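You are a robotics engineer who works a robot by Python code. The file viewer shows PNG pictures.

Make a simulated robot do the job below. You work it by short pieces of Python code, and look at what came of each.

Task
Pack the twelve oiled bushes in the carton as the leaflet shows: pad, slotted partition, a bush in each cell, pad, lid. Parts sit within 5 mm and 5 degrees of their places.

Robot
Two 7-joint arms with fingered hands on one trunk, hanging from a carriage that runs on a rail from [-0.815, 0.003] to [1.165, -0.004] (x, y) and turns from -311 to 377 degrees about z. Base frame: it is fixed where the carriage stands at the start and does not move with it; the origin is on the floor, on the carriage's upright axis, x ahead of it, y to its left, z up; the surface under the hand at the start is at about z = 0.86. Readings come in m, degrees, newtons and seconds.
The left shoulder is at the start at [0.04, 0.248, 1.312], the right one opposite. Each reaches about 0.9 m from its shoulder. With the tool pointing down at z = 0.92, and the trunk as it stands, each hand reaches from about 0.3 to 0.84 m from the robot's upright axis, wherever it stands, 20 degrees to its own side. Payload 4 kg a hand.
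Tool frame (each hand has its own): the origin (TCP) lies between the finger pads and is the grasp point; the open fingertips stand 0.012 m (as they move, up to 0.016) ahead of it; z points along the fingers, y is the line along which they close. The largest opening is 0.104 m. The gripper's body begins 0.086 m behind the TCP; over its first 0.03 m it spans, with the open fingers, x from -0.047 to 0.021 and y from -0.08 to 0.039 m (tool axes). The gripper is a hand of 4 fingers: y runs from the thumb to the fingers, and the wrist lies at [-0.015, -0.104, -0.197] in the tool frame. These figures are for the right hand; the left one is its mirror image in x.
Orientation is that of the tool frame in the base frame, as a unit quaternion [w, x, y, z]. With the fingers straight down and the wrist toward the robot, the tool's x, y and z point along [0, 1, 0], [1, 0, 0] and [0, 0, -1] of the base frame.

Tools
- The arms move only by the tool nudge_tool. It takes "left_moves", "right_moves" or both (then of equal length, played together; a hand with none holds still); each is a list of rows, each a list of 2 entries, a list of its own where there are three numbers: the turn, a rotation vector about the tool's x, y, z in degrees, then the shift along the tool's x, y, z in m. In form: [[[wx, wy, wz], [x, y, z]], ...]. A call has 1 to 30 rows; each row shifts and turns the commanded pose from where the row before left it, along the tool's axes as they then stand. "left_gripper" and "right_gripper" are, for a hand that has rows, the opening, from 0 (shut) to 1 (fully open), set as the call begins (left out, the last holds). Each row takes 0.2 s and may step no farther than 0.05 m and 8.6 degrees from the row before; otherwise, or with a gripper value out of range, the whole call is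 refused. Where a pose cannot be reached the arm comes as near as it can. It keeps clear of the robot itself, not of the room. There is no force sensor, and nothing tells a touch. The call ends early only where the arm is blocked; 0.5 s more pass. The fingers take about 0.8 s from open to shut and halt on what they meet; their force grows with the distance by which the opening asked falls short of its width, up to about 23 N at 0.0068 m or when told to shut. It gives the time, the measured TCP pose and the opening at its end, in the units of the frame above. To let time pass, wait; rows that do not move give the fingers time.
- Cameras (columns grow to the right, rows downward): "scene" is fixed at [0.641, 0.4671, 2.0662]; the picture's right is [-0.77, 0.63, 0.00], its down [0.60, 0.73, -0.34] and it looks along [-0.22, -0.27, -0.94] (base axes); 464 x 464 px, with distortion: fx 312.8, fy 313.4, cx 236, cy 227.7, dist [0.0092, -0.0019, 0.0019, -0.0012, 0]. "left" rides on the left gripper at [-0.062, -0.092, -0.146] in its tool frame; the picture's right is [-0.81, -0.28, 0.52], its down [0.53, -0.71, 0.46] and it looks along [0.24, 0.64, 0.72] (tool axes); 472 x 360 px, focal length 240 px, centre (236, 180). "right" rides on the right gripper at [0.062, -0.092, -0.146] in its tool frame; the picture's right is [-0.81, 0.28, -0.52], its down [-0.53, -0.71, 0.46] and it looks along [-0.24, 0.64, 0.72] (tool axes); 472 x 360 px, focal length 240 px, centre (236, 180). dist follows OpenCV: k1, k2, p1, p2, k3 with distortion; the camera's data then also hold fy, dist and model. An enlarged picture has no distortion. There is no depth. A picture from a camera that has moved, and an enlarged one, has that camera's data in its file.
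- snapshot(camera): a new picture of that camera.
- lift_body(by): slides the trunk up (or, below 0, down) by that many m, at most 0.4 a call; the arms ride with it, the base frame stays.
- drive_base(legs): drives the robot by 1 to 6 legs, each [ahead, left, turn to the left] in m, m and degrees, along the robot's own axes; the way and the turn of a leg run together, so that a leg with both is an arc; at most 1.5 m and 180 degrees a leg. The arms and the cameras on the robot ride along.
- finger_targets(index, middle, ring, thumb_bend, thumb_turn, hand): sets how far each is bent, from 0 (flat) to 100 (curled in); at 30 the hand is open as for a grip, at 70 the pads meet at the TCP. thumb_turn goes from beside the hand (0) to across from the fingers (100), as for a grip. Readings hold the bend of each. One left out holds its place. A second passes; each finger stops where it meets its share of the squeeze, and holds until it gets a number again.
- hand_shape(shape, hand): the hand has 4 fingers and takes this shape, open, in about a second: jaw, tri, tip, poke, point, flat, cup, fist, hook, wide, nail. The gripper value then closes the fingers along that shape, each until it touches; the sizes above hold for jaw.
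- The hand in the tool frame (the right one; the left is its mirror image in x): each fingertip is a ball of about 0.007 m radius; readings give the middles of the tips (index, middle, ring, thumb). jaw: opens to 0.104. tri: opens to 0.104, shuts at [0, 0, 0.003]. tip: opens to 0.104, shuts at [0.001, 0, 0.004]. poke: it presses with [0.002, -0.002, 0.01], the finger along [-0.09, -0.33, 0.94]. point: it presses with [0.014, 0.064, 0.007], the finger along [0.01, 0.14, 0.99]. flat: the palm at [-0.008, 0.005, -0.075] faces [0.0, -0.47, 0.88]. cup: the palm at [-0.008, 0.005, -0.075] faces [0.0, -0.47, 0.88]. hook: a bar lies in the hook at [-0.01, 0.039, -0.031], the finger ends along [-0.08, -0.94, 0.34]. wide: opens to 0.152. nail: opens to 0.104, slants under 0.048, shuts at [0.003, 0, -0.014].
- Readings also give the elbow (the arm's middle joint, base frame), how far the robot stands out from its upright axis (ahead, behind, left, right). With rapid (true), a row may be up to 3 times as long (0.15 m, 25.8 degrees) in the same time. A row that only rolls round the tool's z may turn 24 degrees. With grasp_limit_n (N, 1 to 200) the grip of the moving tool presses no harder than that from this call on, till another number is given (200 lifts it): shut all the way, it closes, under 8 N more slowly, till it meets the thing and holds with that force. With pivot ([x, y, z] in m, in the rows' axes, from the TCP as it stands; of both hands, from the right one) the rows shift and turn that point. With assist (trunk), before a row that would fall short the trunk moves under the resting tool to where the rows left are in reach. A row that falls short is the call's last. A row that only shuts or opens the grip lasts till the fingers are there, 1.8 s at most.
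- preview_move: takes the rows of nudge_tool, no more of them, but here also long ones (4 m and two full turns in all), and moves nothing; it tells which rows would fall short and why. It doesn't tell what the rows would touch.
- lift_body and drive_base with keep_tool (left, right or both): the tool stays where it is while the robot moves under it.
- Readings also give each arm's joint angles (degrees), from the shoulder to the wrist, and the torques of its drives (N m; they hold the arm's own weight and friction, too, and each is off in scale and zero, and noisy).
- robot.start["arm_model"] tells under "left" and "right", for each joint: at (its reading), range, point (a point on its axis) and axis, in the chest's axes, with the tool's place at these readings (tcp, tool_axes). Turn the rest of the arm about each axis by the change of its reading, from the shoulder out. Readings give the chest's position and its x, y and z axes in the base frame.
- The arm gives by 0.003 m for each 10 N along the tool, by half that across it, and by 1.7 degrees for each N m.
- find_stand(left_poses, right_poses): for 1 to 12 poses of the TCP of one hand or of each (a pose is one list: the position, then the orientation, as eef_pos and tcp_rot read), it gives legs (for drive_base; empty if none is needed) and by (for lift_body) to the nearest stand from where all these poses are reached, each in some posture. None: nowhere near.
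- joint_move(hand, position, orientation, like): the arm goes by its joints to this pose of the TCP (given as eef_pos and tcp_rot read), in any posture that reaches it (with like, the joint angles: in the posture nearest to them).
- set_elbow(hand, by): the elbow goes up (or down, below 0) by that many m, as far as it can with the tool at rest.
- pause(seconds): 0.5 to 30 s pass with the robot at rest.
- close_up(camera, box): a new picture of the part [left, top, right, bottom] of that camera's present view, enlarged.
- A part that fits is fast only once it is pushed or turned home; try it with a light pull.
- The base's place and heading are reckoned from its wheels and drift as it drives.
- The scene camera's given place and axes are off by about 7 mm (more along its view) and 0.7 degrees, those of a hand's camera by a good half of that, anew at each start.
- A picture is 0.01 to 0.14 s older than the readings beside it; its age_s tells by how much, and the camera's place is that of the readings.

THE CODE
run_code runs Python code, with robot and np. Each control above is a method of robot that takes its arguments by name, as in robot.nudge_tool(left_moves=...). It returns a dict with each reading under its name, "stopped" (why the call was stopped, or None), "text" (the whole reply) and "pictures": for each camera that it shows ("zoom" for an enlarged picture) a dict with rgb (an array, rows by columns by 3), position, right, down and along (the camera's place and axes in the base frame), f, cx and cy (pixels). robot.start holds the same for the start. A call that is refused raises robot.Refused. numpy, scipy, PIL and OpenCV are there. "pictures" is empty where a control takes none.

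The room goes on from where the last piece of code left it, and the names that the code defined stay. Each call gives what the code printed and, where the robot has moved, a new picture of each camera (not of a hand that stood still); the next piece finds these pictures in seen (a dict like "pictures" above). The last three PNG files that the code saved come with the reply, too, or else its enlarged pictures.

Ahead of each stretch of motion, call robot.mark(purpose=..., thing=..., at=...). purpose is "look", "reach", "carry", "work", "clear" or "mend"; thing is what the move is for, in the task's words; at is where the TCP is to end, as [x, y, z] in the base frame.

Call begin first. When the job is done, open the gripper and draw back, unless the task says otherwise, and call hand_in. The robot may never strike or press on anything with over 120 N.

Request:
begin()

```text
The code runs in /workdir/runs/start0.
time: 0.0
left_eef_pos: [0.4241, 0.3196, 1.1955]
left_tcp_rot: [0.0, 0.707, 0.707, 0.0]
left_gripper_width: 0.1038
left_shape: jaw
left_bend: [30.0, 30.0, 30.0, 30.0, 97.0]
left_fingertips: [[-0.0057, 0.0583, 0.0029], [0.011, 0.0589, 0.0043], [0.0281, 0.0603, -0.0002], [0.0008, -0.059, 0.0017]]
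left_joint angles: [23.3, 43.2, 7.4, 137.5, 49.6, -114.9, 29.1]
left_joint torques: [9.86, 7.68, 4.56, 2.0, -0.34, 0.59, 0.1]
left_elbow: [0.1608, 0.4717, 1.1104]
right_eef_pos: [0.4577, -0.0447, 1.1068]
right_tcp_rot: [-0.001, 0.707, 0.708, 0.0]
right_gripper_width: 0.1034
right_shape: jaw
right_bend: [30.0, 30.0, 30.0, 30.0, 97.0]
right_fingertips: [[0.0065, 0.0587, 0.003], [-0.0113, 0.0587, 0.0047], [-0.0279, 0.0587, 0.0], [-0.0006, -0.0592, 0.0022]]
right_joint angles: [22.2, -6.4, -31.2, 125.4, -14.4, -115.1, 23.0]
right_joint torques: [10.92, -3.77, 0.56, 4.47, -0.02, 0.86, -0.16]
right_elbow: [0.1845, -0.1967, 1.0246]
trunk travel left (down, up): [-0.434, 0.329]
robot x, y, heading: [0.0007, -0.0003, 0.2]
stands out: [0.533, 0.094, 0.555, 0.311]
chest position: [0.0004, -0.0, 1.3134]
chest axes: [[1.0, 0.0, 0.0], [0.0, 1.0, 0.0], [0.0, 0.0, 1.0]]
at 0 s; pictures: scene, right, left
```

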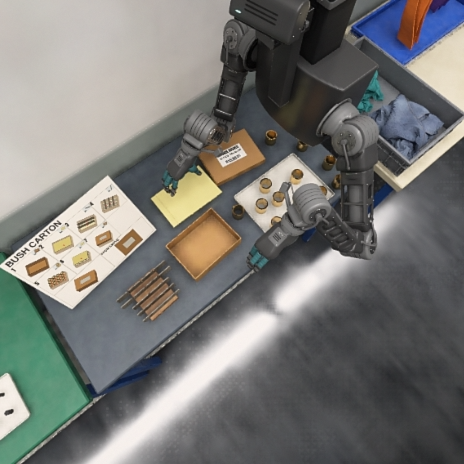

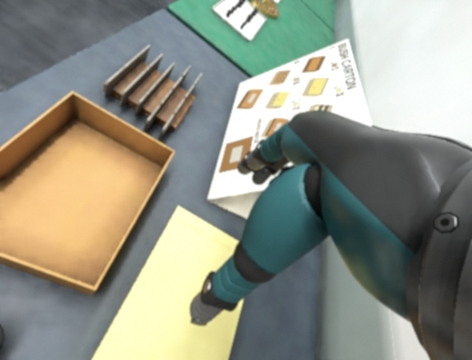

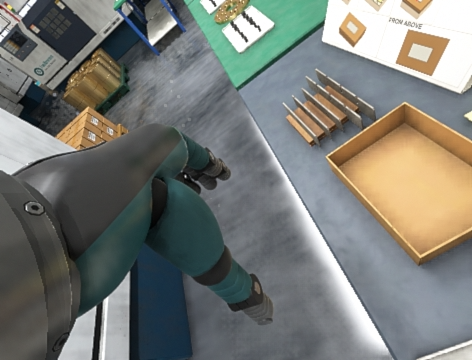

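```python
print(robot.start.keys())
for k,v in robot.start['pictures'].items():
    print(k,{a:(b if a!='rgb' else b.shape) for a,b in v.items()})
print(robot.start['arm_model'])
r=robot.close_up(camera='scene',box=[0,165,160,325])
print(r['text'])
r=robot.close_up(camera='scene',box=[100,180,260,340])
r=robot.close_up(camera='scene',box=[195,110,355,270])
```

```text
dict_keys(['stopped', 'text', 'time', 'left_eef_pos', 'left_tcp_rot', 'left_gripper_width', 'left_shape', 'left_bend', 'left_fingertips', 'left_joint angles', 'left_joint torques', 'left_elbow', 'right_eef_pos', 'right_tcp_rot', 'right_gripper_width', 'right_shape', 'right_bend', 'right_fingertips', 'right_joint angles', 'right_joint torques', 'right_elbow', 'trunk travel left (down, up)', 'robot x, y, heading', 'stands out', 'chest position', 'chest axes', 'pictures', 'arm_model'])
scene {'position': array([0.641 , 0.4671, 2.0662]), 'right': array([-0.7734,  0.6339,  0.    ]), 'down': array([ 0.5954,  0.7264, -0.3434]), 'along': array([-0.2177, -0.2656, -0.9392]), 'f': 312.8, 'cx': 236.0, 'cy': 227.7, 'fy': 313.4, 'dist': array([ 0.0092, -0.0019,  0.0019, -0.0012,  0.    ]), 'model': 'radial', 'age_s': 0.102, 'rgb': (464, 464, 3)}
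right {'position': array([0.363 , 0.0171, 1.2548]), 'right': array([ 0.275 , -0.8101,  0.5178]), 'down': array([-0.7131, -0.5331, -0.4553]), 'along': array([ 0.6449, -0.244 , -0.7243]), 'f': 239.5, 'cx': 236.0, 'cy': 180.0, 'age_s': 0.11, 'rgb': (360, 472, 3)}
left {'position': array([0.3328, 0.2562, 1.3415]), 'right': array([-0.2762, -0.8102, -0.5171]), 'down': array([-0.7138,  0.5332, -0.4541]), 'along': array([ 0.6436,  0.2437, -0.7255]), 'f': 239.5, 'cx': 236.0, 'cy': 180.0, 'age_s': 0.108, 'rgb': (360, 472, 3)}
{'left': {'at': [23.28, 43.22, 7.42, 137.49, 49.56, -114.9, 29.11], 'range': [[-66.0, 170.0], [-23.0, 147.0], [-147.0, 147.0], [2.0, 144.0], [-164.0, 164.0], [-115.0, 115.0], [-172.0, 172.0]], 'point': [[0.04, 0.1765, 0.0], [0.04, 0.2483, 0.0], [0.068, 0.3149, -0.0651], [0.1604, 0.4734, -0.2026], [0.2289, 0.4401, -0.1143], [0.3197, 0.3346, 0.08], [0.3528, 0.3346, 0.0361]], 'axis': [[0.0, -1.0, 0.0], [0.9186, 0.0, 0.3952], [-0.288, -0.6848, 0.6694], [0.387, -0.7226, -0.5728], [-0.3796, 0.4413, -0.8131], [-0.3885, -0.8737, -0.2928], [-0.6017, -0.0001, 0.7987]], 'slides': [False, False, False, False, False, False, False], 'tcp': [0.4241, 0.3197, -0.1172], 'tool_axes': [[-0.0001, 1.0, 0.0], [1.0, 0.0001, -0.0001], [-0.0001, 0.0, -1.0]]}, 'right': {'at': [22.2, -6.44, -31.17, 125.39, -14.38, -115.09, 23.03], 'range': [[-66.0, 170.0], [-23.0, 147.0], [-147.0, 147.0], [2.0, 144.0], [-164.0, 164.0], [-115.0, 115.0], [-172.0, 172.0]], 'point': [[0.04, -0.1765, 0.0], [0.04, -0.2483, 0.0], [0.0765, -0.2373, -0.0895], [0.1855, -0.196, -0.2869], [0.2548, -0.1442, -0.2087], [0.3529, -0.0595, -0.0079], [0.386, -0.0595, -0.0518]], 'axis': [[0.0, -1.0, 0.0], [-0.9259, 0.0, -0.3779], [0.3755, 0.1122, -0.92], [0.5156, -0.8502, 0.1067], [0.4105, 0.3543, 0.8402], [0.3126, -0.9203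, 0.2354], [0.6017, 0.0001, -0.7987]], 'slides': [False, False, False, False, False, False, False], 'tcp': [0.4574, -0.0445, -0.2052], 'tool_axes': [[-0.0002, 1.0, 0.0], [1.0, 0.0002, -0.0002], [-0.0002, 0.0, -1.0]]}}
2.91 times; it has an f, cx and cy of its own
at 0 s; pictures: 002_zoom.png, 003_zoom.png, 004_zoom.png
```

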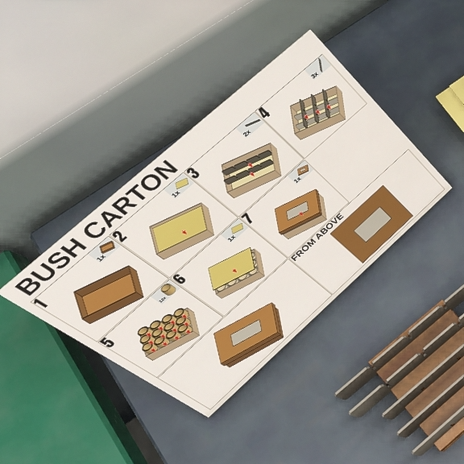

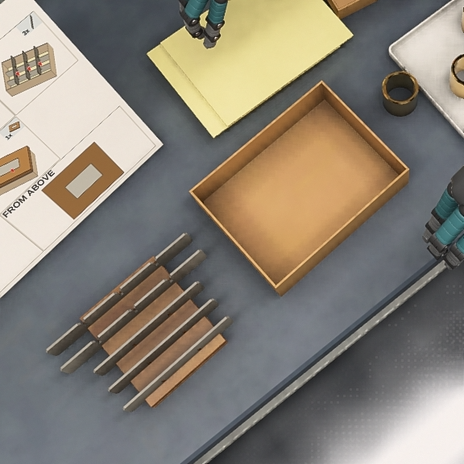

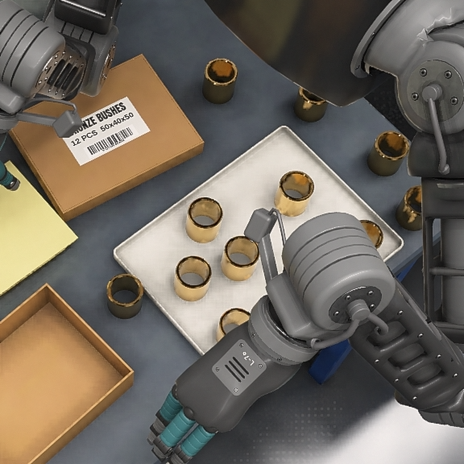

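```python
from PIL import Image
import cv2
def zoom(cam,box,name=None,scale=2):
    r=robot.close_up(camera=cam,box=box)
    p=r['pictures']['zoom']
    if name:
        im=Image.fromarray(p['rgb']); im=im.resize((im.width*scale,im.height*scale),Image.LANCZOS); im.save(name)
    return p
p=zoom('scene',[60,170,140,250],'a.png')
p=zoom('scene',[10,215,90,295],'b.png')
p=zoom('scene',[50,215,130,295],'c.png')
```

```text
at 0 s; pictures: a.png, b.png, c.png
```

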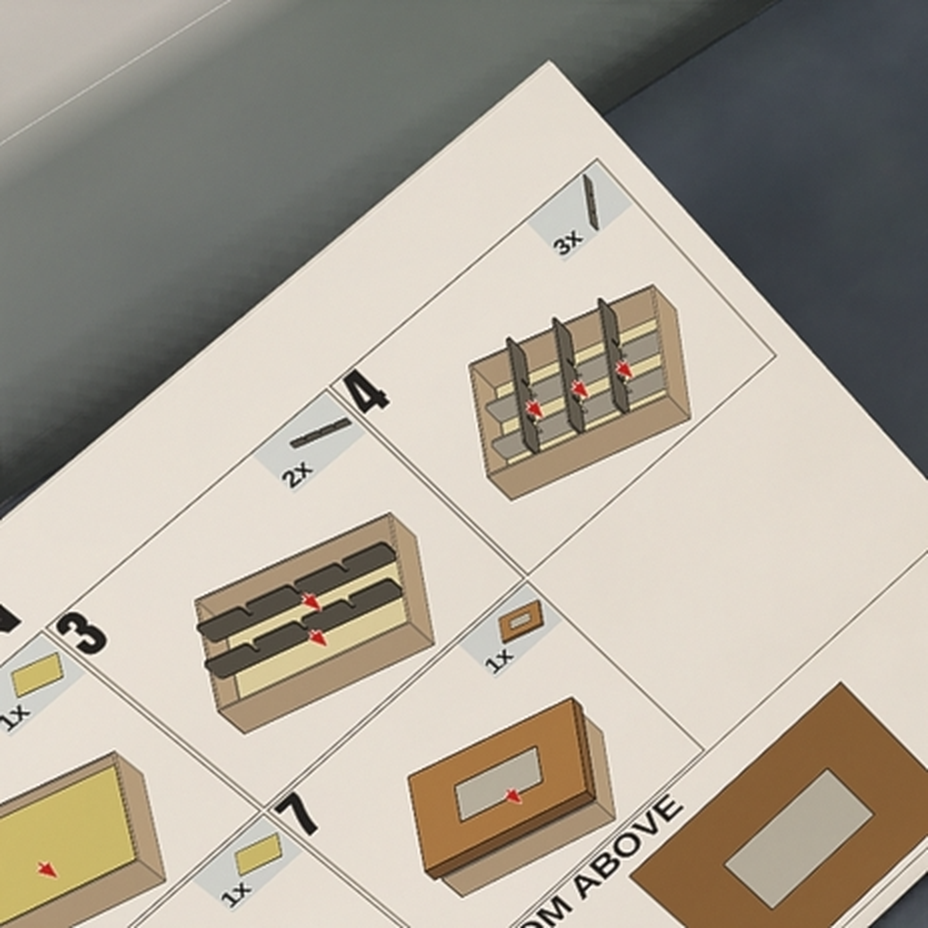

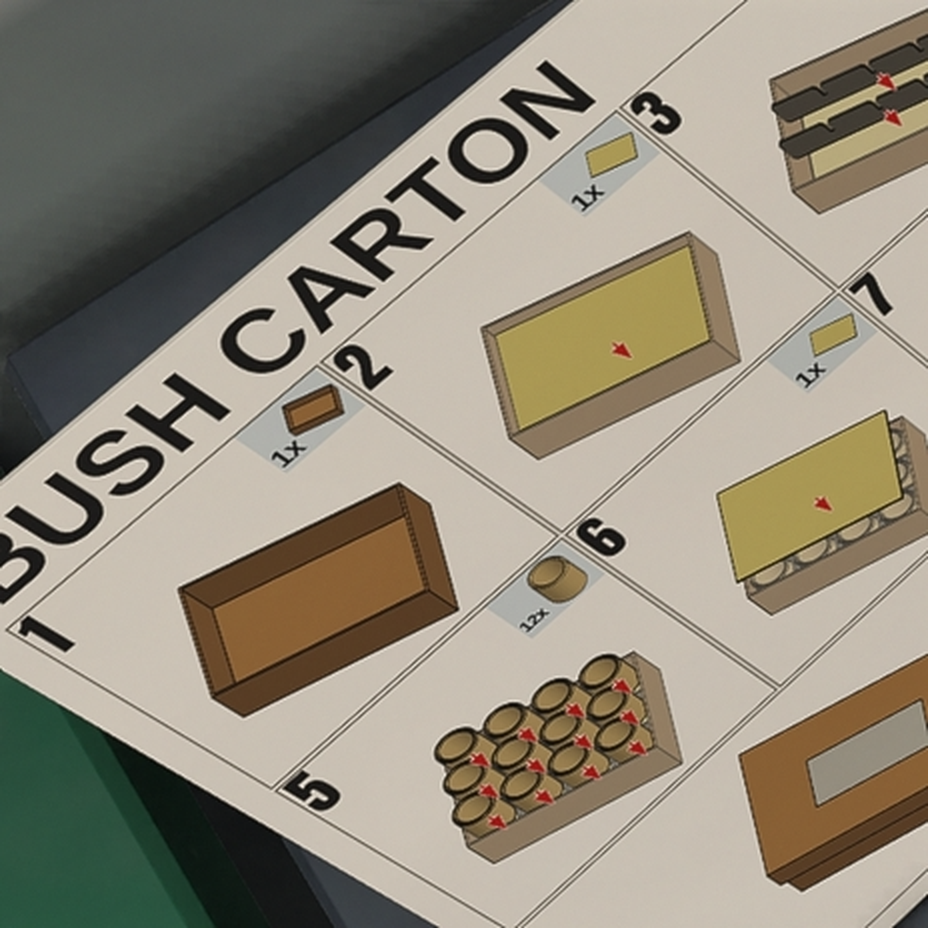

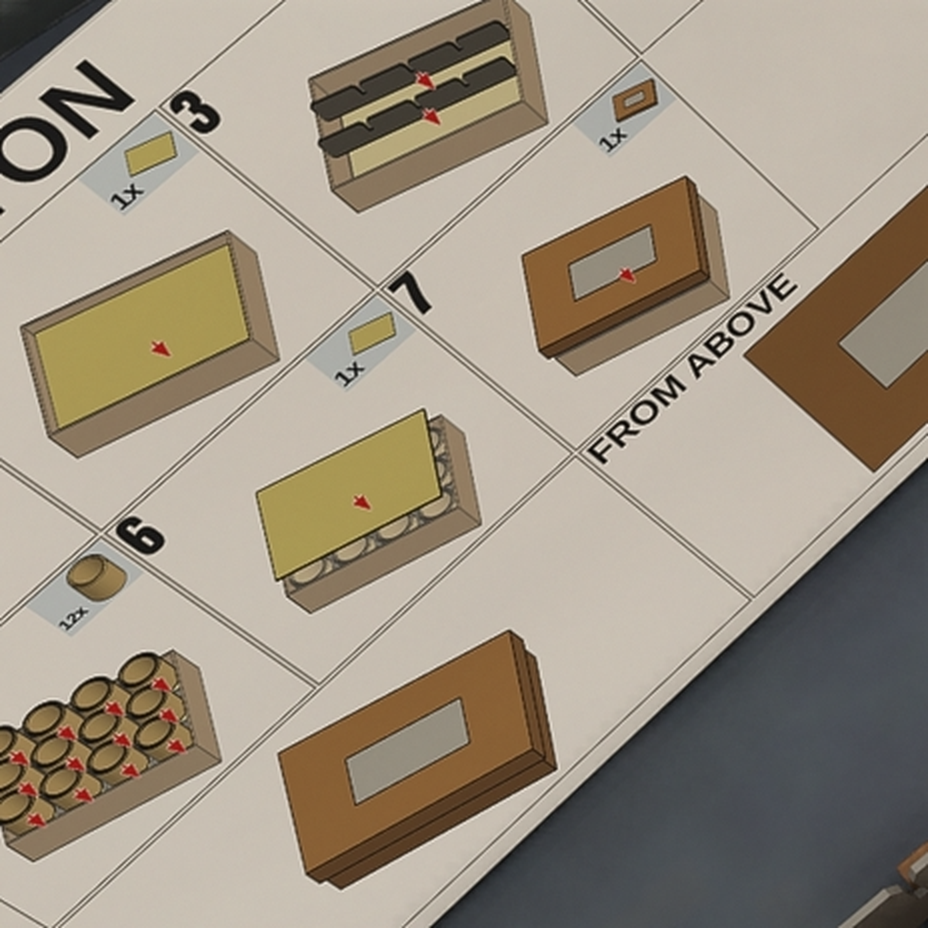

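```python
Z={}
Z['rack']=zoom('scene',[110,250,190,330],'a.png')
Z['carton']=zoom('scene',[162,203,246,287],'b.png')
Z['pad']=zoom('scene',[145,155,225,235],'c.png')
```

```text
at 0 s; pictures: a.png, b.png, c.png
```

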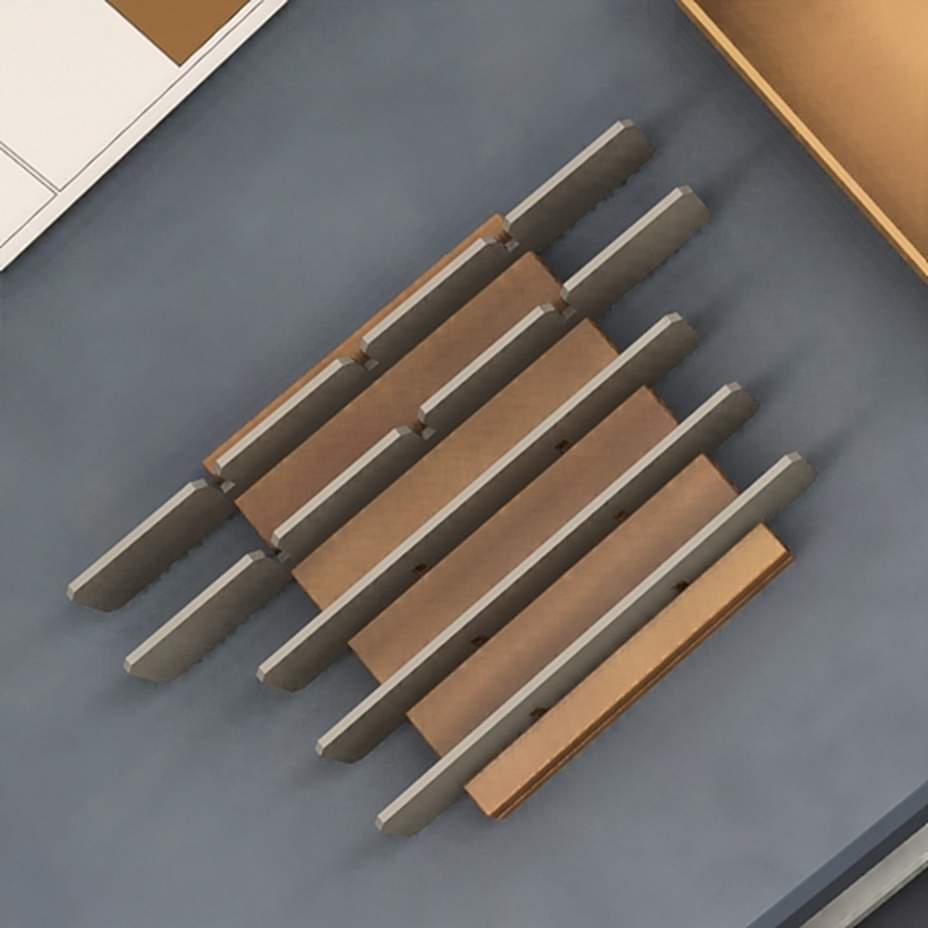

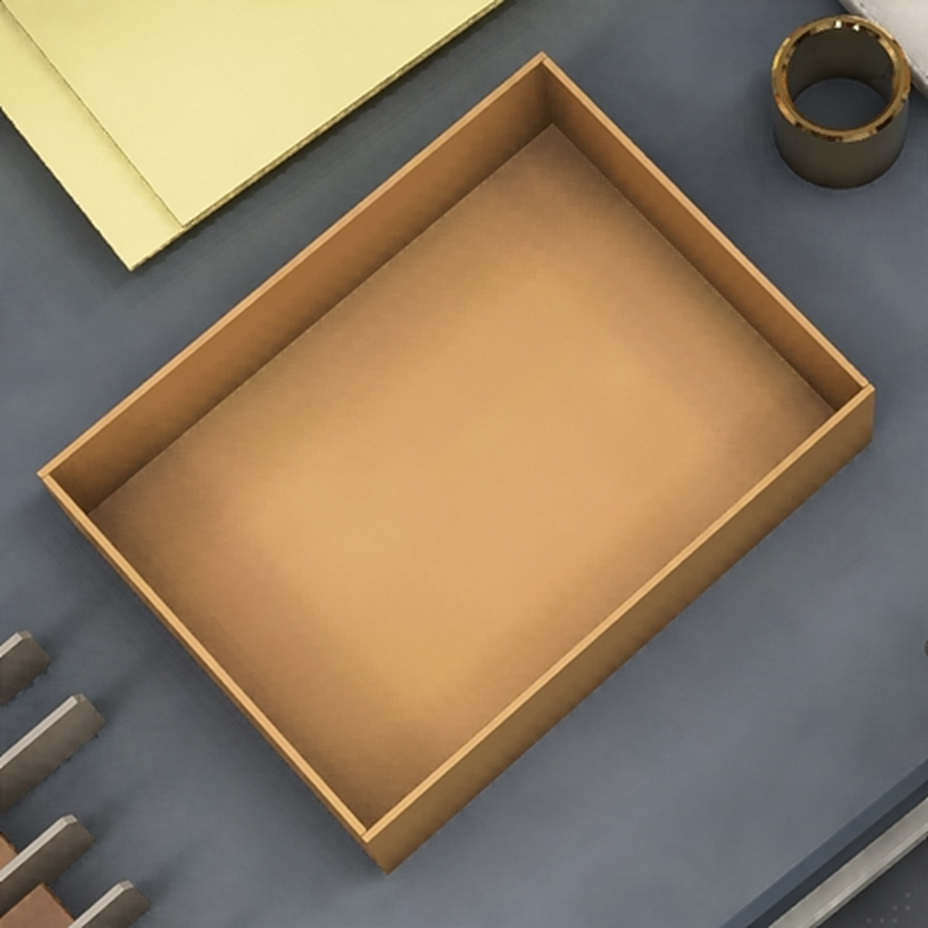

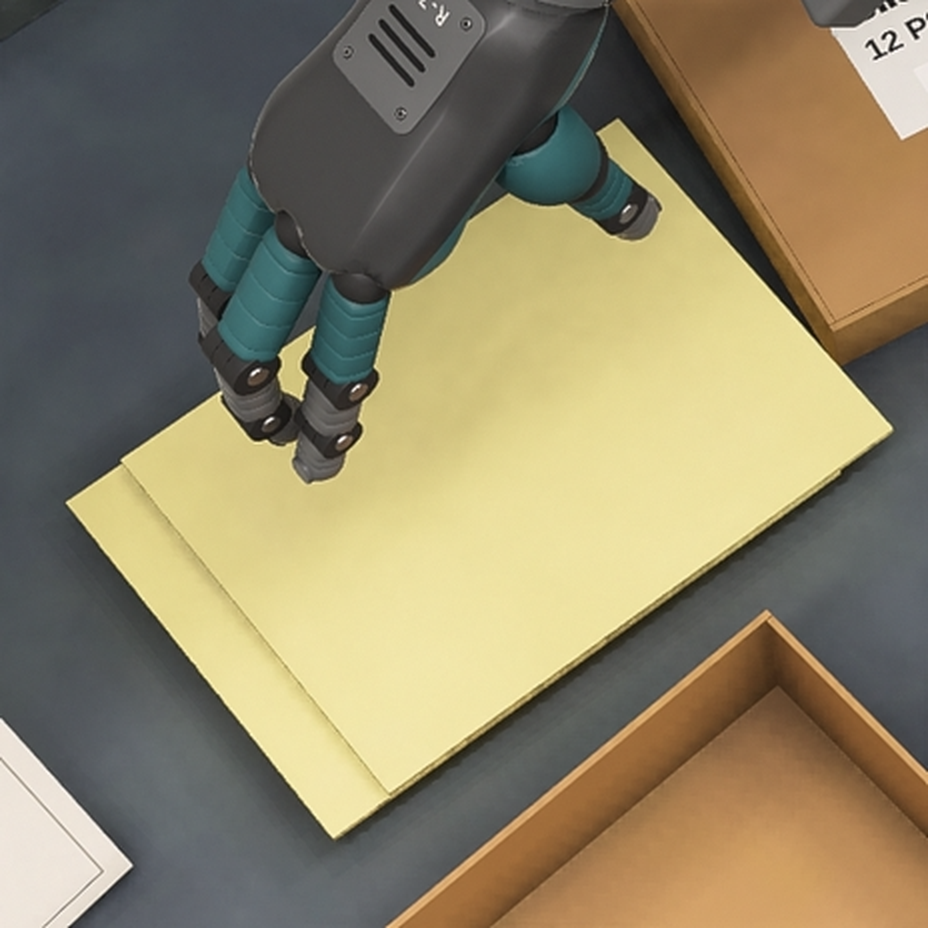

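```python
Z['Lrack']=zoom('left',[270,55,390,155],'a.png')
Z['Rrack']=zoom('right',[90,35,210,145],'b.png')
Z['Rpad']=zoom('right',[80,190,260,360],'c.png')
```

```text
at 0 s; pictures: a.png, b.png, c.png
```

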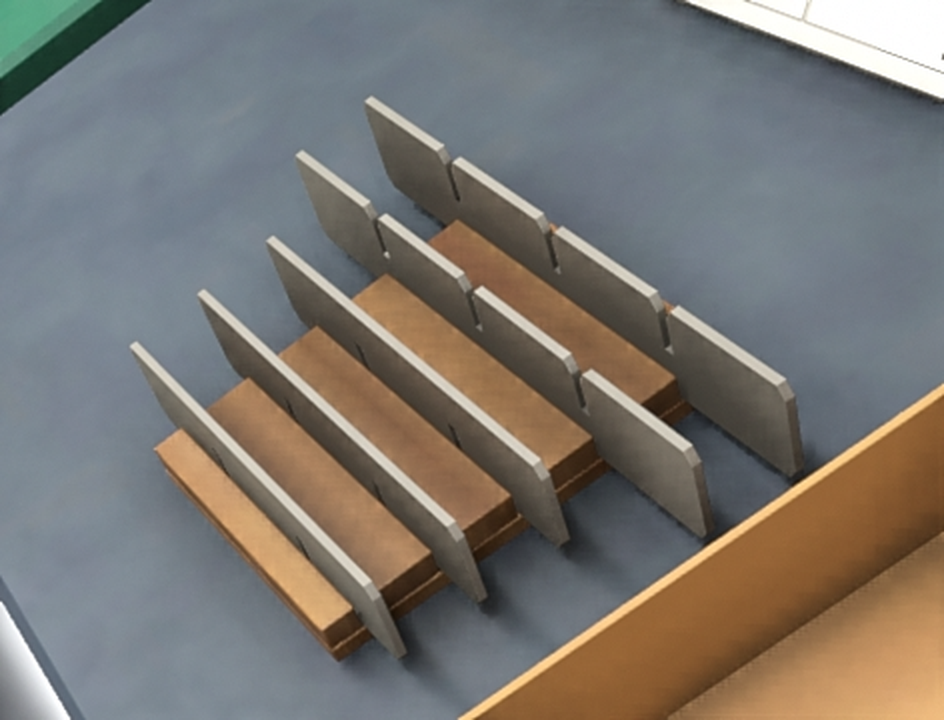

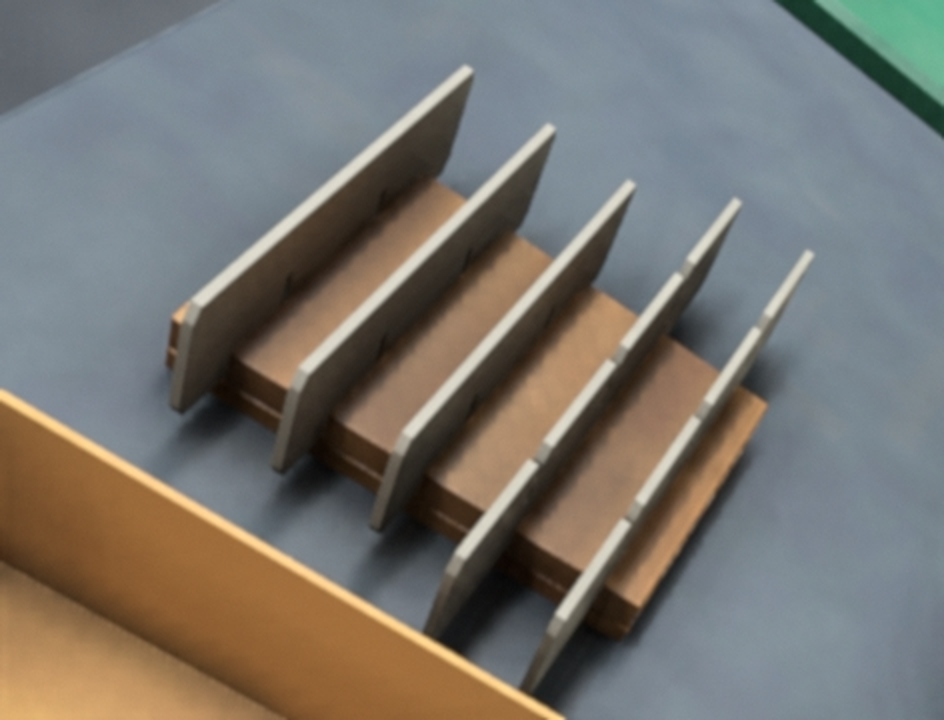

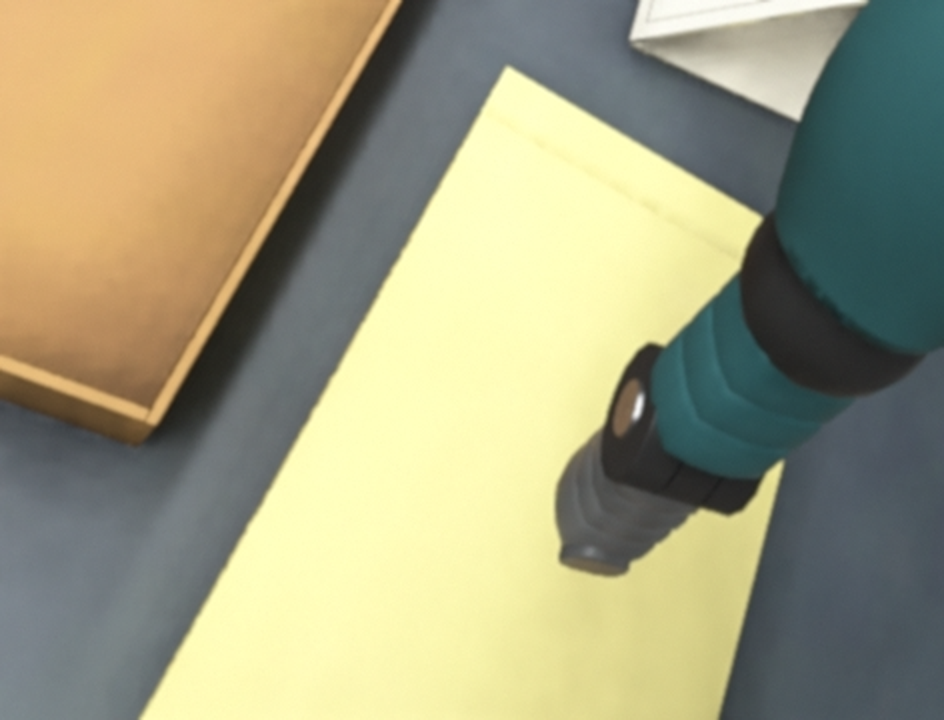

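```python
np.set_printoptions(precision=4,suppress=True,linewidth=160)
def ray(p,u,v,s=1):
    u=(u+0.5)/s-0.5; v=(v+0.5)/s-0.5
    x=(u-p['cx'])/p['f']; y=(v-p['cy'])/p.get('fy',p['f'])
    if 'dist' in p and p['dist'] is not None:
        K=np.eye(3)
        x,y=cv2.undistortPoints(np.array([[[x,y]]],float),K,np.array(p['dist'],float))[0,0]
    d=np.array(p['right'])*x+np.array(p['down'])*y+np.array(p['along'])
    return np.array(p['position']),d/np.linalg.norm(d)
def onz(p,u,v,z,s=1):
    o,d=ray(p,u,v,s); return o+d*(z-o[2])/d[2]
def tri(rs):
    A=np.zeros((3,3));b=np.zeros(3)
    for o,d in rs:
        M=np.eye(3)-np.outer(d,d);A+=M;b+=M@o
    X=np.linalg.solve(A,b)
    return X,[round(float(np.linalg.norm(np.cross(X-o,d))),4) for o,d in rs]
def proj(p,X,s=1):
    X=np.atleast_2d(X)-np.array(p['position'])
    x=X@np.array(p['right']);y=X@np.array(p['down']);z=X@np.array(p['along'])
    x=x/z;y=y/z
    if 'dist' in p and p['dist'] is not None:
        k1,k2,p1,p2,k3=p['dist'];r2=x*x+y*y;k=1+k1*r2+k2*r2*r2+k3*r2**3
        x,y=x*k+2*p1*x*y+p2*(r2+2*x*x),y*k+p1*(r2+2*y*y)+2*p2*x*y
    u=x*p['f']+p['cx'];v=y*p.get('fy',p['f'])+p['cy']
    return np.stack([(u+.5)*s-.5,(v+.5)*s-.5],1)
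for k,p in Z.items(): print(k,{a:(b if a!='rgb' else b.shape) for a,b in p.items()})
Z['Lcart']=zoom('left',[312,92,472,272],'a.png')
Z['Rcart']=zoom('right',[0,85,190,305],'b.png')
Z['lid']=zoom('scene',[190,115,275,200],'c.png')
```

```text
rack {'position': array([0.641 , 0.4671, 2.0662]), 'right': array([-0.7734,  0.6339,  0.    ]), 'down': array([ 0.5954,  0.7264, -0.3434]), 'along': array([-0.2177, -0.2656, -0.9392]), 'f': 1819.6, 'cx': 730.3, 'cy': -128.3, 'age_s': 0.102, 'rgb': (464, 464, 3)}
carton {'position': array([0.641 , 0.4671, 2.0662]), 'right': array([-0.7734,  0.6339,  0.    ]), 'down': array([ 0.5954,  0.7264, -0.3434]), 'along': array([-0.2177, -0.2656, -0.9392]), 'f': 1729.5, 'cx': 408.5, 'cy': 136.8, 'age_s': 0.102, 'rgb': (464, 464, 3)}
pad {'position': array([0.641 , 0.4671, 2.0662]), 'right': array([-0.7734,  0.6339,  0.    ]), 'down': array([ 0.5954,  0.7264, -0.3434]), 'along': array([-0.2177, -0.2656, -0.9392]), 'f': 1817.7, 'cx': 527.8, 'cy': 421.8, 'age_s': 0.102, 'rgb': (464, 464, 3)}
Lrack {'position': array([0.3328, 0.2562, 1.3415]), 'right': array([-0.2762, -0.8102, -0.5171]), 'down': array([-0.7138,  0.5332, -0.4541]), 'along': array([ 0.6436,  0.2437, -0.7255]), 'f': 862.1, 'cx': -102.4, 'cy': 450.0, 'age_s': 0.108, 'rgb': (360, 472, 3)}
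Rrack {'position': array([0.363 , 0.0171, 1.2548]), 'right': array([ 0.275 , -0.8101,  0.5178]), 'down': array([-0.7131, -0.5331, -0.4553]), 'along': array([ 0.6449, -0.244 , -0.7243]), 'f': 783.7, 'cx': 517.5, 'cy': 474.5, 'age_s': 0.11, 'rgb': (360, 472, 3)}
Rpad {'position': array([0.363 , 0.0171, 1.2548]), 'right': array([ 0.275 , -0.8101,  0.5178]), 'down': array([-0.7131, -0.5331, -0.4553]), 'along': array([ 0.6449, -0.244 , -0.7243]), 'f': 507.1, 'cx': 375.8, 'cy': -21.2, 'age_s': 0.11, 'rgb': (360, 472, 3)}
at 0 s; pictures: a.png, b.png, c.png
```

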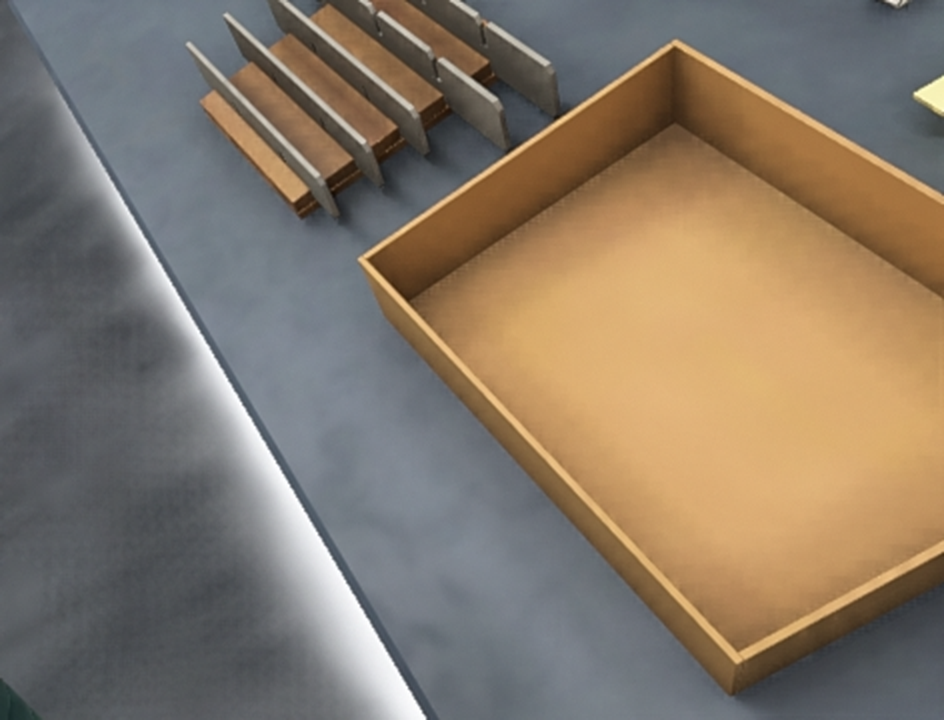

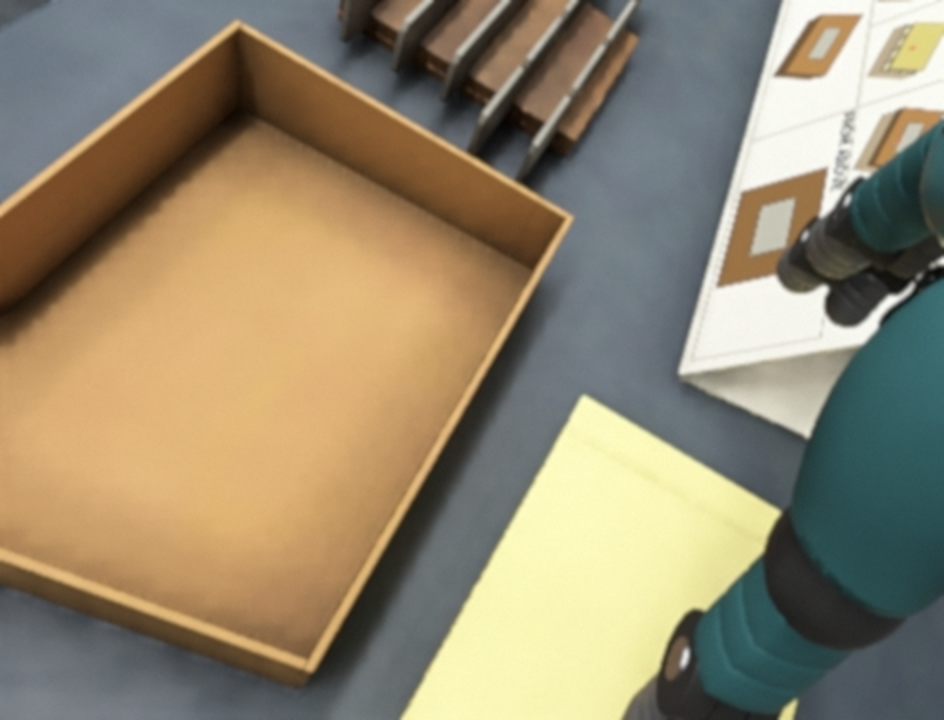

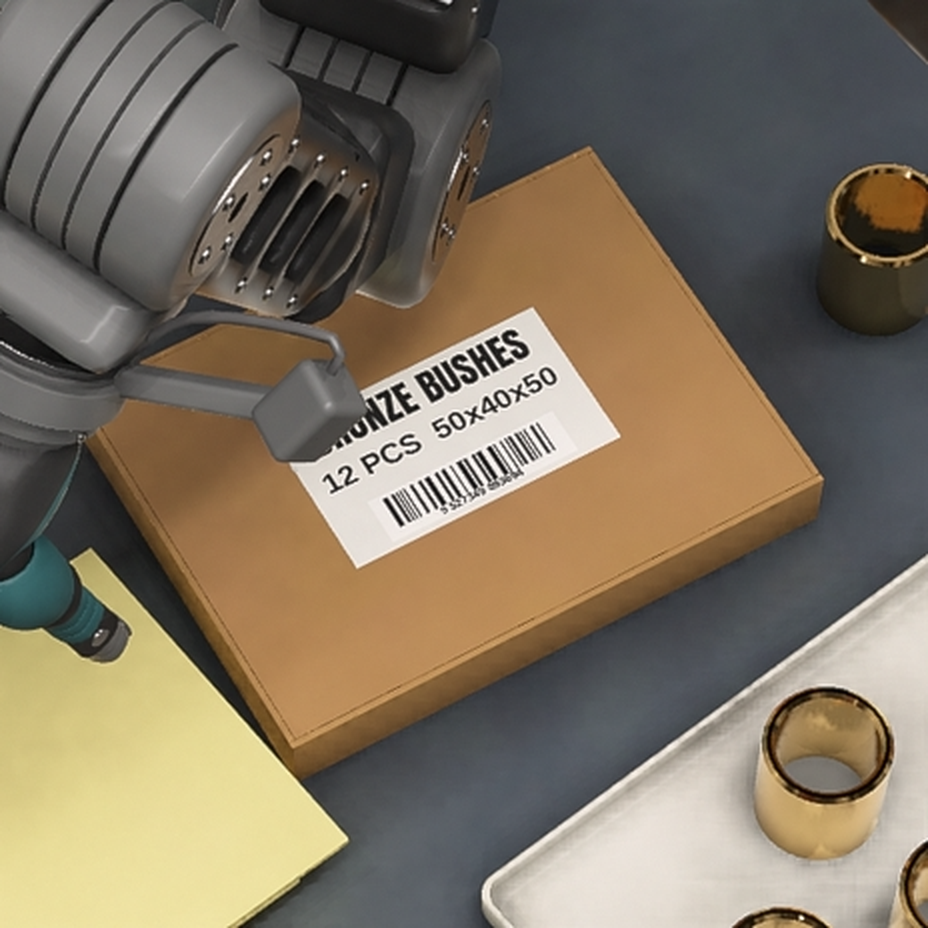

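```python
def T(*obs):
    return tri([ray(Z[k],u,v,2) for k,u,v in obs])
print('A',T(('carton',38,474),('Lcart',675,40),('Rcart',574,218)))
print('D',T(('carton',366,843),('Lcart',359,259),('Rcart',238,21)))
print('B',T(('carton',543,52),('Rcart',311,673)))
print('C',T(('carton',875,387),('Lcart',738,661)))
print('Cb',T(('carton',872,440),('Lcart',734,695)))
print('Ain',T(('carton',89,514),('Lcart',675,124)))
print('A LR',T(('Lcart',675,40),('Rcart',574,218)))
print('D LR',T(('Lcart',359,259),('Rcart',238,21)))
print('pad low',T(('pad',334,838),('Rpad',507,66),),T(('pad',334,838),('Lcart',914,96),('Rpad',507,66)))
print('pad up',T(('pad',389,793),('Rpad',484,108)))
# strips top ends (far, +x)
for n,s,l,r in [('L1',(73,592),(372,99),(808,253)),('L2',(131,664),(303,154),(736,201)),('S1',(263,672),(273,239),(629,183)),('S2',(322,745),(205,293),(550,127)),('S3',(381,821),(137,345),(467,68))]:
    print(n,'far',T(('rack',*s),('Lrack',*l),('Rrack',*r)))
for n,s,l,r in [('L1',(622,124),(784,380),(561,615)),('L2',(680,190),(691,449),(457,558)),('S1',(671,317),(541,463),(409,432)),('S2',(730,386),(453,522),(305,370)),('S3',(790,457),(371,586),(199,301))]:
    print(n,'near',T(('rack',*s),('Lrack',*l),('Rrack',*r)))
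print('S3 bottom',T(('Lrack',402,657),('Rrack',178,410)))
print('rack top',T(('rack',494,815),('Lrack',155,449)),T(('rack',790,553),('Lrack',330,637),('Rrack',173,319)))
```

```text
A (array([0.6329, 0.0311, 0.9254]), [0.0026, 0.004, 0.0038])
D (array([0.6219, 0.2028, 0.9259]), [0.0033, 0.0007, 0.0033])
B (array([0.4015, 0.0155, 0.9284]), [0.0026, 0.0026])
C (array([0.3939, 0.1942, 0.9528]), [0.0018, 0.0018])
Cb (array([0.3941, 0.1934, 0.892 ]), [0.0024, 0.0024])
Ain (array([0.6247, 0.0398, 0.8793]), [0.0024, 0.0024])
A LR (array([0.6441, 0.0279, 0.9127]), [0.0006, 0.0006])
D LR (array([0.6264, 0.2025, 0.9217]), [0.0008, 0.0008])
pad low (array([ 0.5608, -0.0228,  0.8995]), [0.0018, 0.0018]) (array([ 0.5629, -0.0214,  0.896 ]), [0.0032, 0.005, 0.0034])
pad up (array([ 0.5373, -0.0219,  0.9057]), [0.0021, 0.0021])
L1 far (array([0.8867, 0.0827, 0.9124]), [0.0018, 0.002, 0.0038])
L2 far (array([0.8845, 0.1126, 0.9126]), [0.0021, 0.0021, 0.004])
S1 far (array([0.8542, 0.1407, 0.913 ]), [0.002, 0.0017, 0.0036])
S2 far (array([0.8522, 0.1703, 0.9129]), [0.0022, 0.0019, 0.0039])
S3 far (array([0.8506, 0.2003, 0.913 ]), [0.0025, 0.0019, 0.0038])
L1 near (array([0.67  , 0.0699, 0.9154]), [0.0022, 0.0025, 0.0035])
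L2 near (array([0.6678, 0.0995, 0.9143]), [0.0019, 0.0021, 0.0029])
S1 near (array([0.694 , 0.1309, 0.9157]), [0.0026, 0.0018, 0.0041])
S2 near (array([0.6924, 0.1605, 0.9156]), [0.0028, 0.0014, 0.0037])
S3 near (array([0.6907, 0.1904, 0.9151]), [0.0029, 0.0014, 0.0042])
S3 bottom (array([0.6973, 0.1906, 0.8686]), [0.0012, 0.0012])
rack top (array([0.8263, 0.2159, 0.885 ]), [0.0011, 0.0011]) (array([0.7098, 0.2064, 0.8826]), [0.0036, 0.0016, 0.0045])
at 0 s; pictures: none, as the robot has not moved
```

```python
import time
def tiles(cam,boxes):
    return [robot.close_up(camera=cam,box=b)['pictures']['zoom'] for b in boxes]
def ortho(ps,z,x0,x1,y0,y1,res=0.001,grid=0.1):
    # picture: right = +x, up = +y
    xs=np.arange(x0,x1,res);ys=np.arange(y1,y0,-res)
    X,Y=np.meshgrid(xs,ys);P=np.stack([X.ravel(),Y.ravel(),np.full(X.size,z)],1)
    out=np.zeros(X.shape+(3,),np.uint8)
    for p in ps:
        uv=proj(p,P).astype(np.float32);u=uv[:,0].reshape(X.shape);v=uv[:,1].reshape(X.shape)
        h,w=p['rgb'].shape[:2]
        m=(u>=0)&(u<=w-1)&(v>=0)&(v<=h-1)&(((P-p['position'])@p['along']).reshape(X.shape)>0)
        im=cv2.remap(np.ascontiguousarray(p['rgb']),u,v,cv2.INTER_CUBIC)
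        out[m]=im[m]
    if grid:
        for gx in np.arange(np.ceil(x0/grid)*grid,x1,grid):
            c=int(round((gx-x0)/res));cv2.line(out,(c,0),(c,8),(255,0,0),1);cv2.putText(out,'%.2f'%gx,(c+2,20),0,0.4,(255,0,0),1)
            for gy in np.arange(np.ceil(y0/grid)*grid,y1,grid):
                r=int(round((y1-gy)/res));cv2.drawMarker(out,(c,r),(255,0,0),cv2.MARKER_CROSS,7,1)
        for gy in np.arange(np.ceil(y0/grid)*grid,y1,grid):
            r=int(round((y1-gy)/res));cv2.putText(out,'%.2f'%gy,(2,r-2),0,0.4,(255,0,0),1)
    return out
bs=[[a,b,a+116,b+116] for a in (0,110,220,330) for b in (40,150,260)]
S0=tiles('scene',bs)
Image.fromarray(ortho([robot.start['pictures']['scene']]+S0,0.9,-0.25,1.1,-0.55,0.45)).save('a.png')
for n,(k,u,v,z) in dict(lid1=('lid',294,746,.897),lid2=('lid',822,478,.897),lid3=('lid',589,147,.897),lid1b=('lid',299,778,.862),lid2b=('lid',817,521,.862),pu1=('pad',389,793,.903),pu2=('pad',893,428,.903),pu3=('pad',619,119,.903),pu4=('pad',121,461,.903),pl1=('pad',334,836,.898),pl4=('pad',66,502,.898),pl2=('pad',842,470,.898)).items():
    print(n,onz(Z[k],u,v,z,2))
```

```text
lid1 [ 0.3063 -0.0674  0.897 ]
lid2 [ 0.0708 -0.0286  0.897 ]
lid3 [ 0.041  -0.2085  0.897 ]
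lid1b [ 0.3035 -0.071   0.862 ]
lid2b [ 0.0686 -0.0295  0.862 ]
pu1 [ 0.5362 -0.0211  0.903 ]
pu2 [ 0.3164 -0.0204  0.903 ]
pu3 [ 0.3157 -0.1831  0.903 ]
pu4 [ 0.536  -0.1837  0.903 ]
pl1 [ 0.5596 -0.0223  0.898 ]
pl4 [ 0.5597 -0.1855  0.898 ]
pl2 [ 0.3393 -0.021   0.898 ]
at 0 s; pictures: a.png
```

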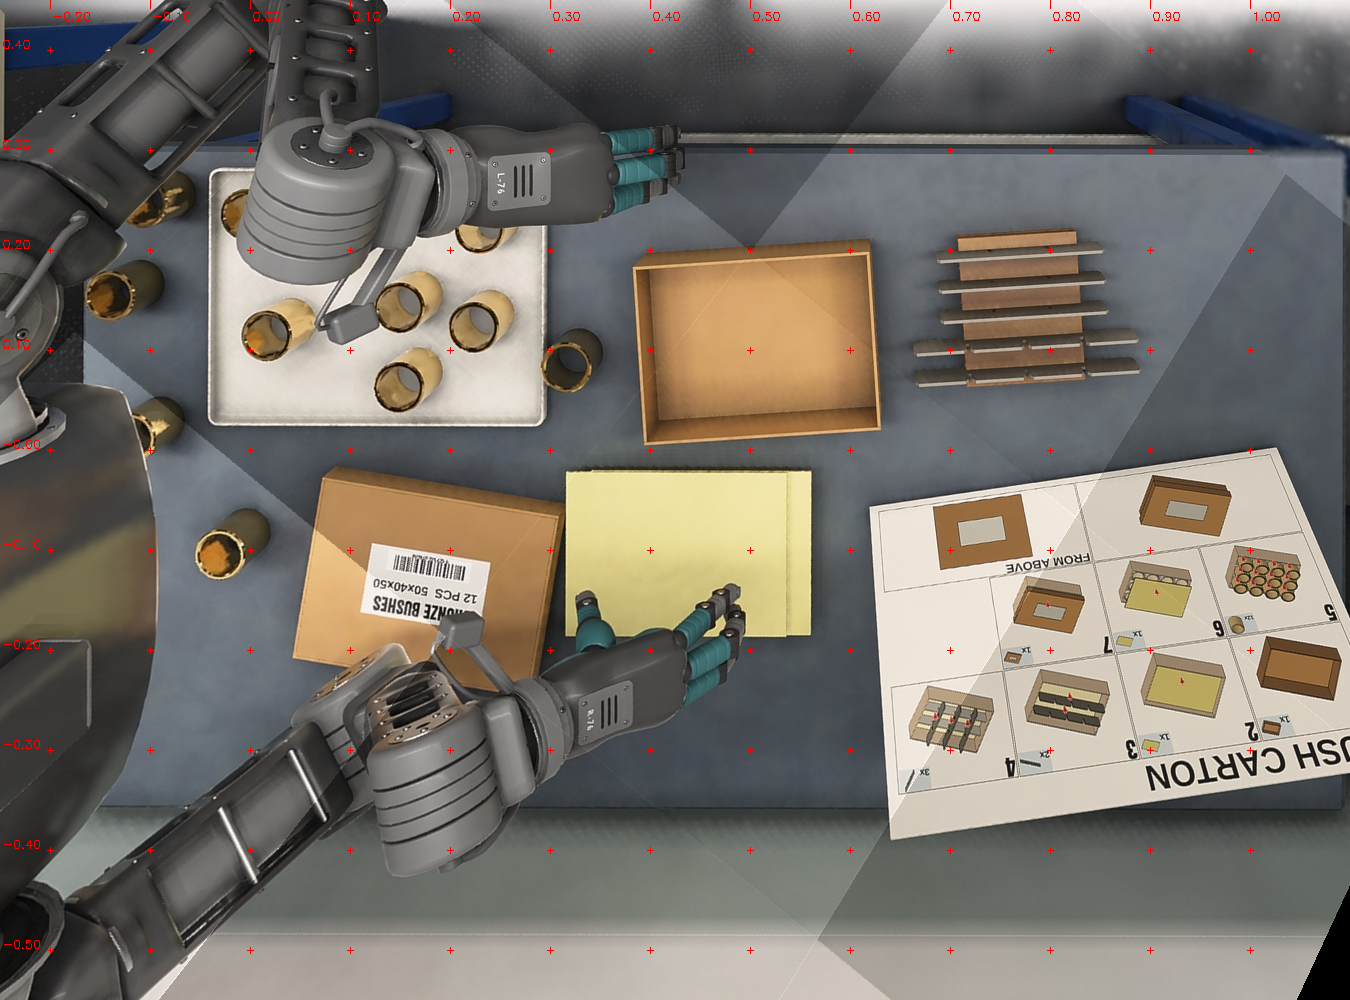

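```python
from scipy.spatial.transform import Rotation as Rot
def Rq(q): return Rot.from_quat([q[1],q[2],q[3],q[0]]).as_matrix()
def qR(R):
    q=Rot.from_matrix(R).as_quat(); return [float(q[3]),float(q[0]),float(q[1]),float(q[2])]
def tips(r,h):
    return np.array(r[h+'_eef_pos'])+np.array(r[h+'_fingertips'])@Rq(r[h+'_tcp_rot']).T
st=robot.start
def show(p,name,pts=None,s=2,rad=None):
    im=np.array(Image.fromarray(p['rgb']).resize((p['rgb'].shape[1]*s,p['rgb'].shape[0]*s),Image.LANCZOS))
    if pts is not None:
        for X,(u,v) in zip(np.atleast_2d(pts),proj(p,pts,s)):
            if abs(u)>1e4 or abs(v)>1e4: continue
            cv2.drawMarker(im,(int(round(u)),int(round(v))),(255,0,0),cv2.MARKER_CROSS,7,1)
            if rad: cv2.circle(im,(int(round(u)),int(round(v))),int(abs(rad*p['f']*s/((X-p['position'])@p['along']))),(255,0,0),1)
    Image.fromarray(im).save(name)
Z['Rh']=zoom('scene',[150,125,228,203]);show(Z['Rh'],'a.png',tips(st,'right'),rad=.007)
Z['Lh']=zoom('scene',[235,200,313,278]);show(Z['Lh'],'b.png',tips(st,'left'),rad=.007)
Z['Lf']=zoom('left',[100,110,400,340]);show(Z['Lf'],'c.png',tips(st,'left'),rad=.007)
```

```text
at 0 s; pictures: a.png, b.png, c.png
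```

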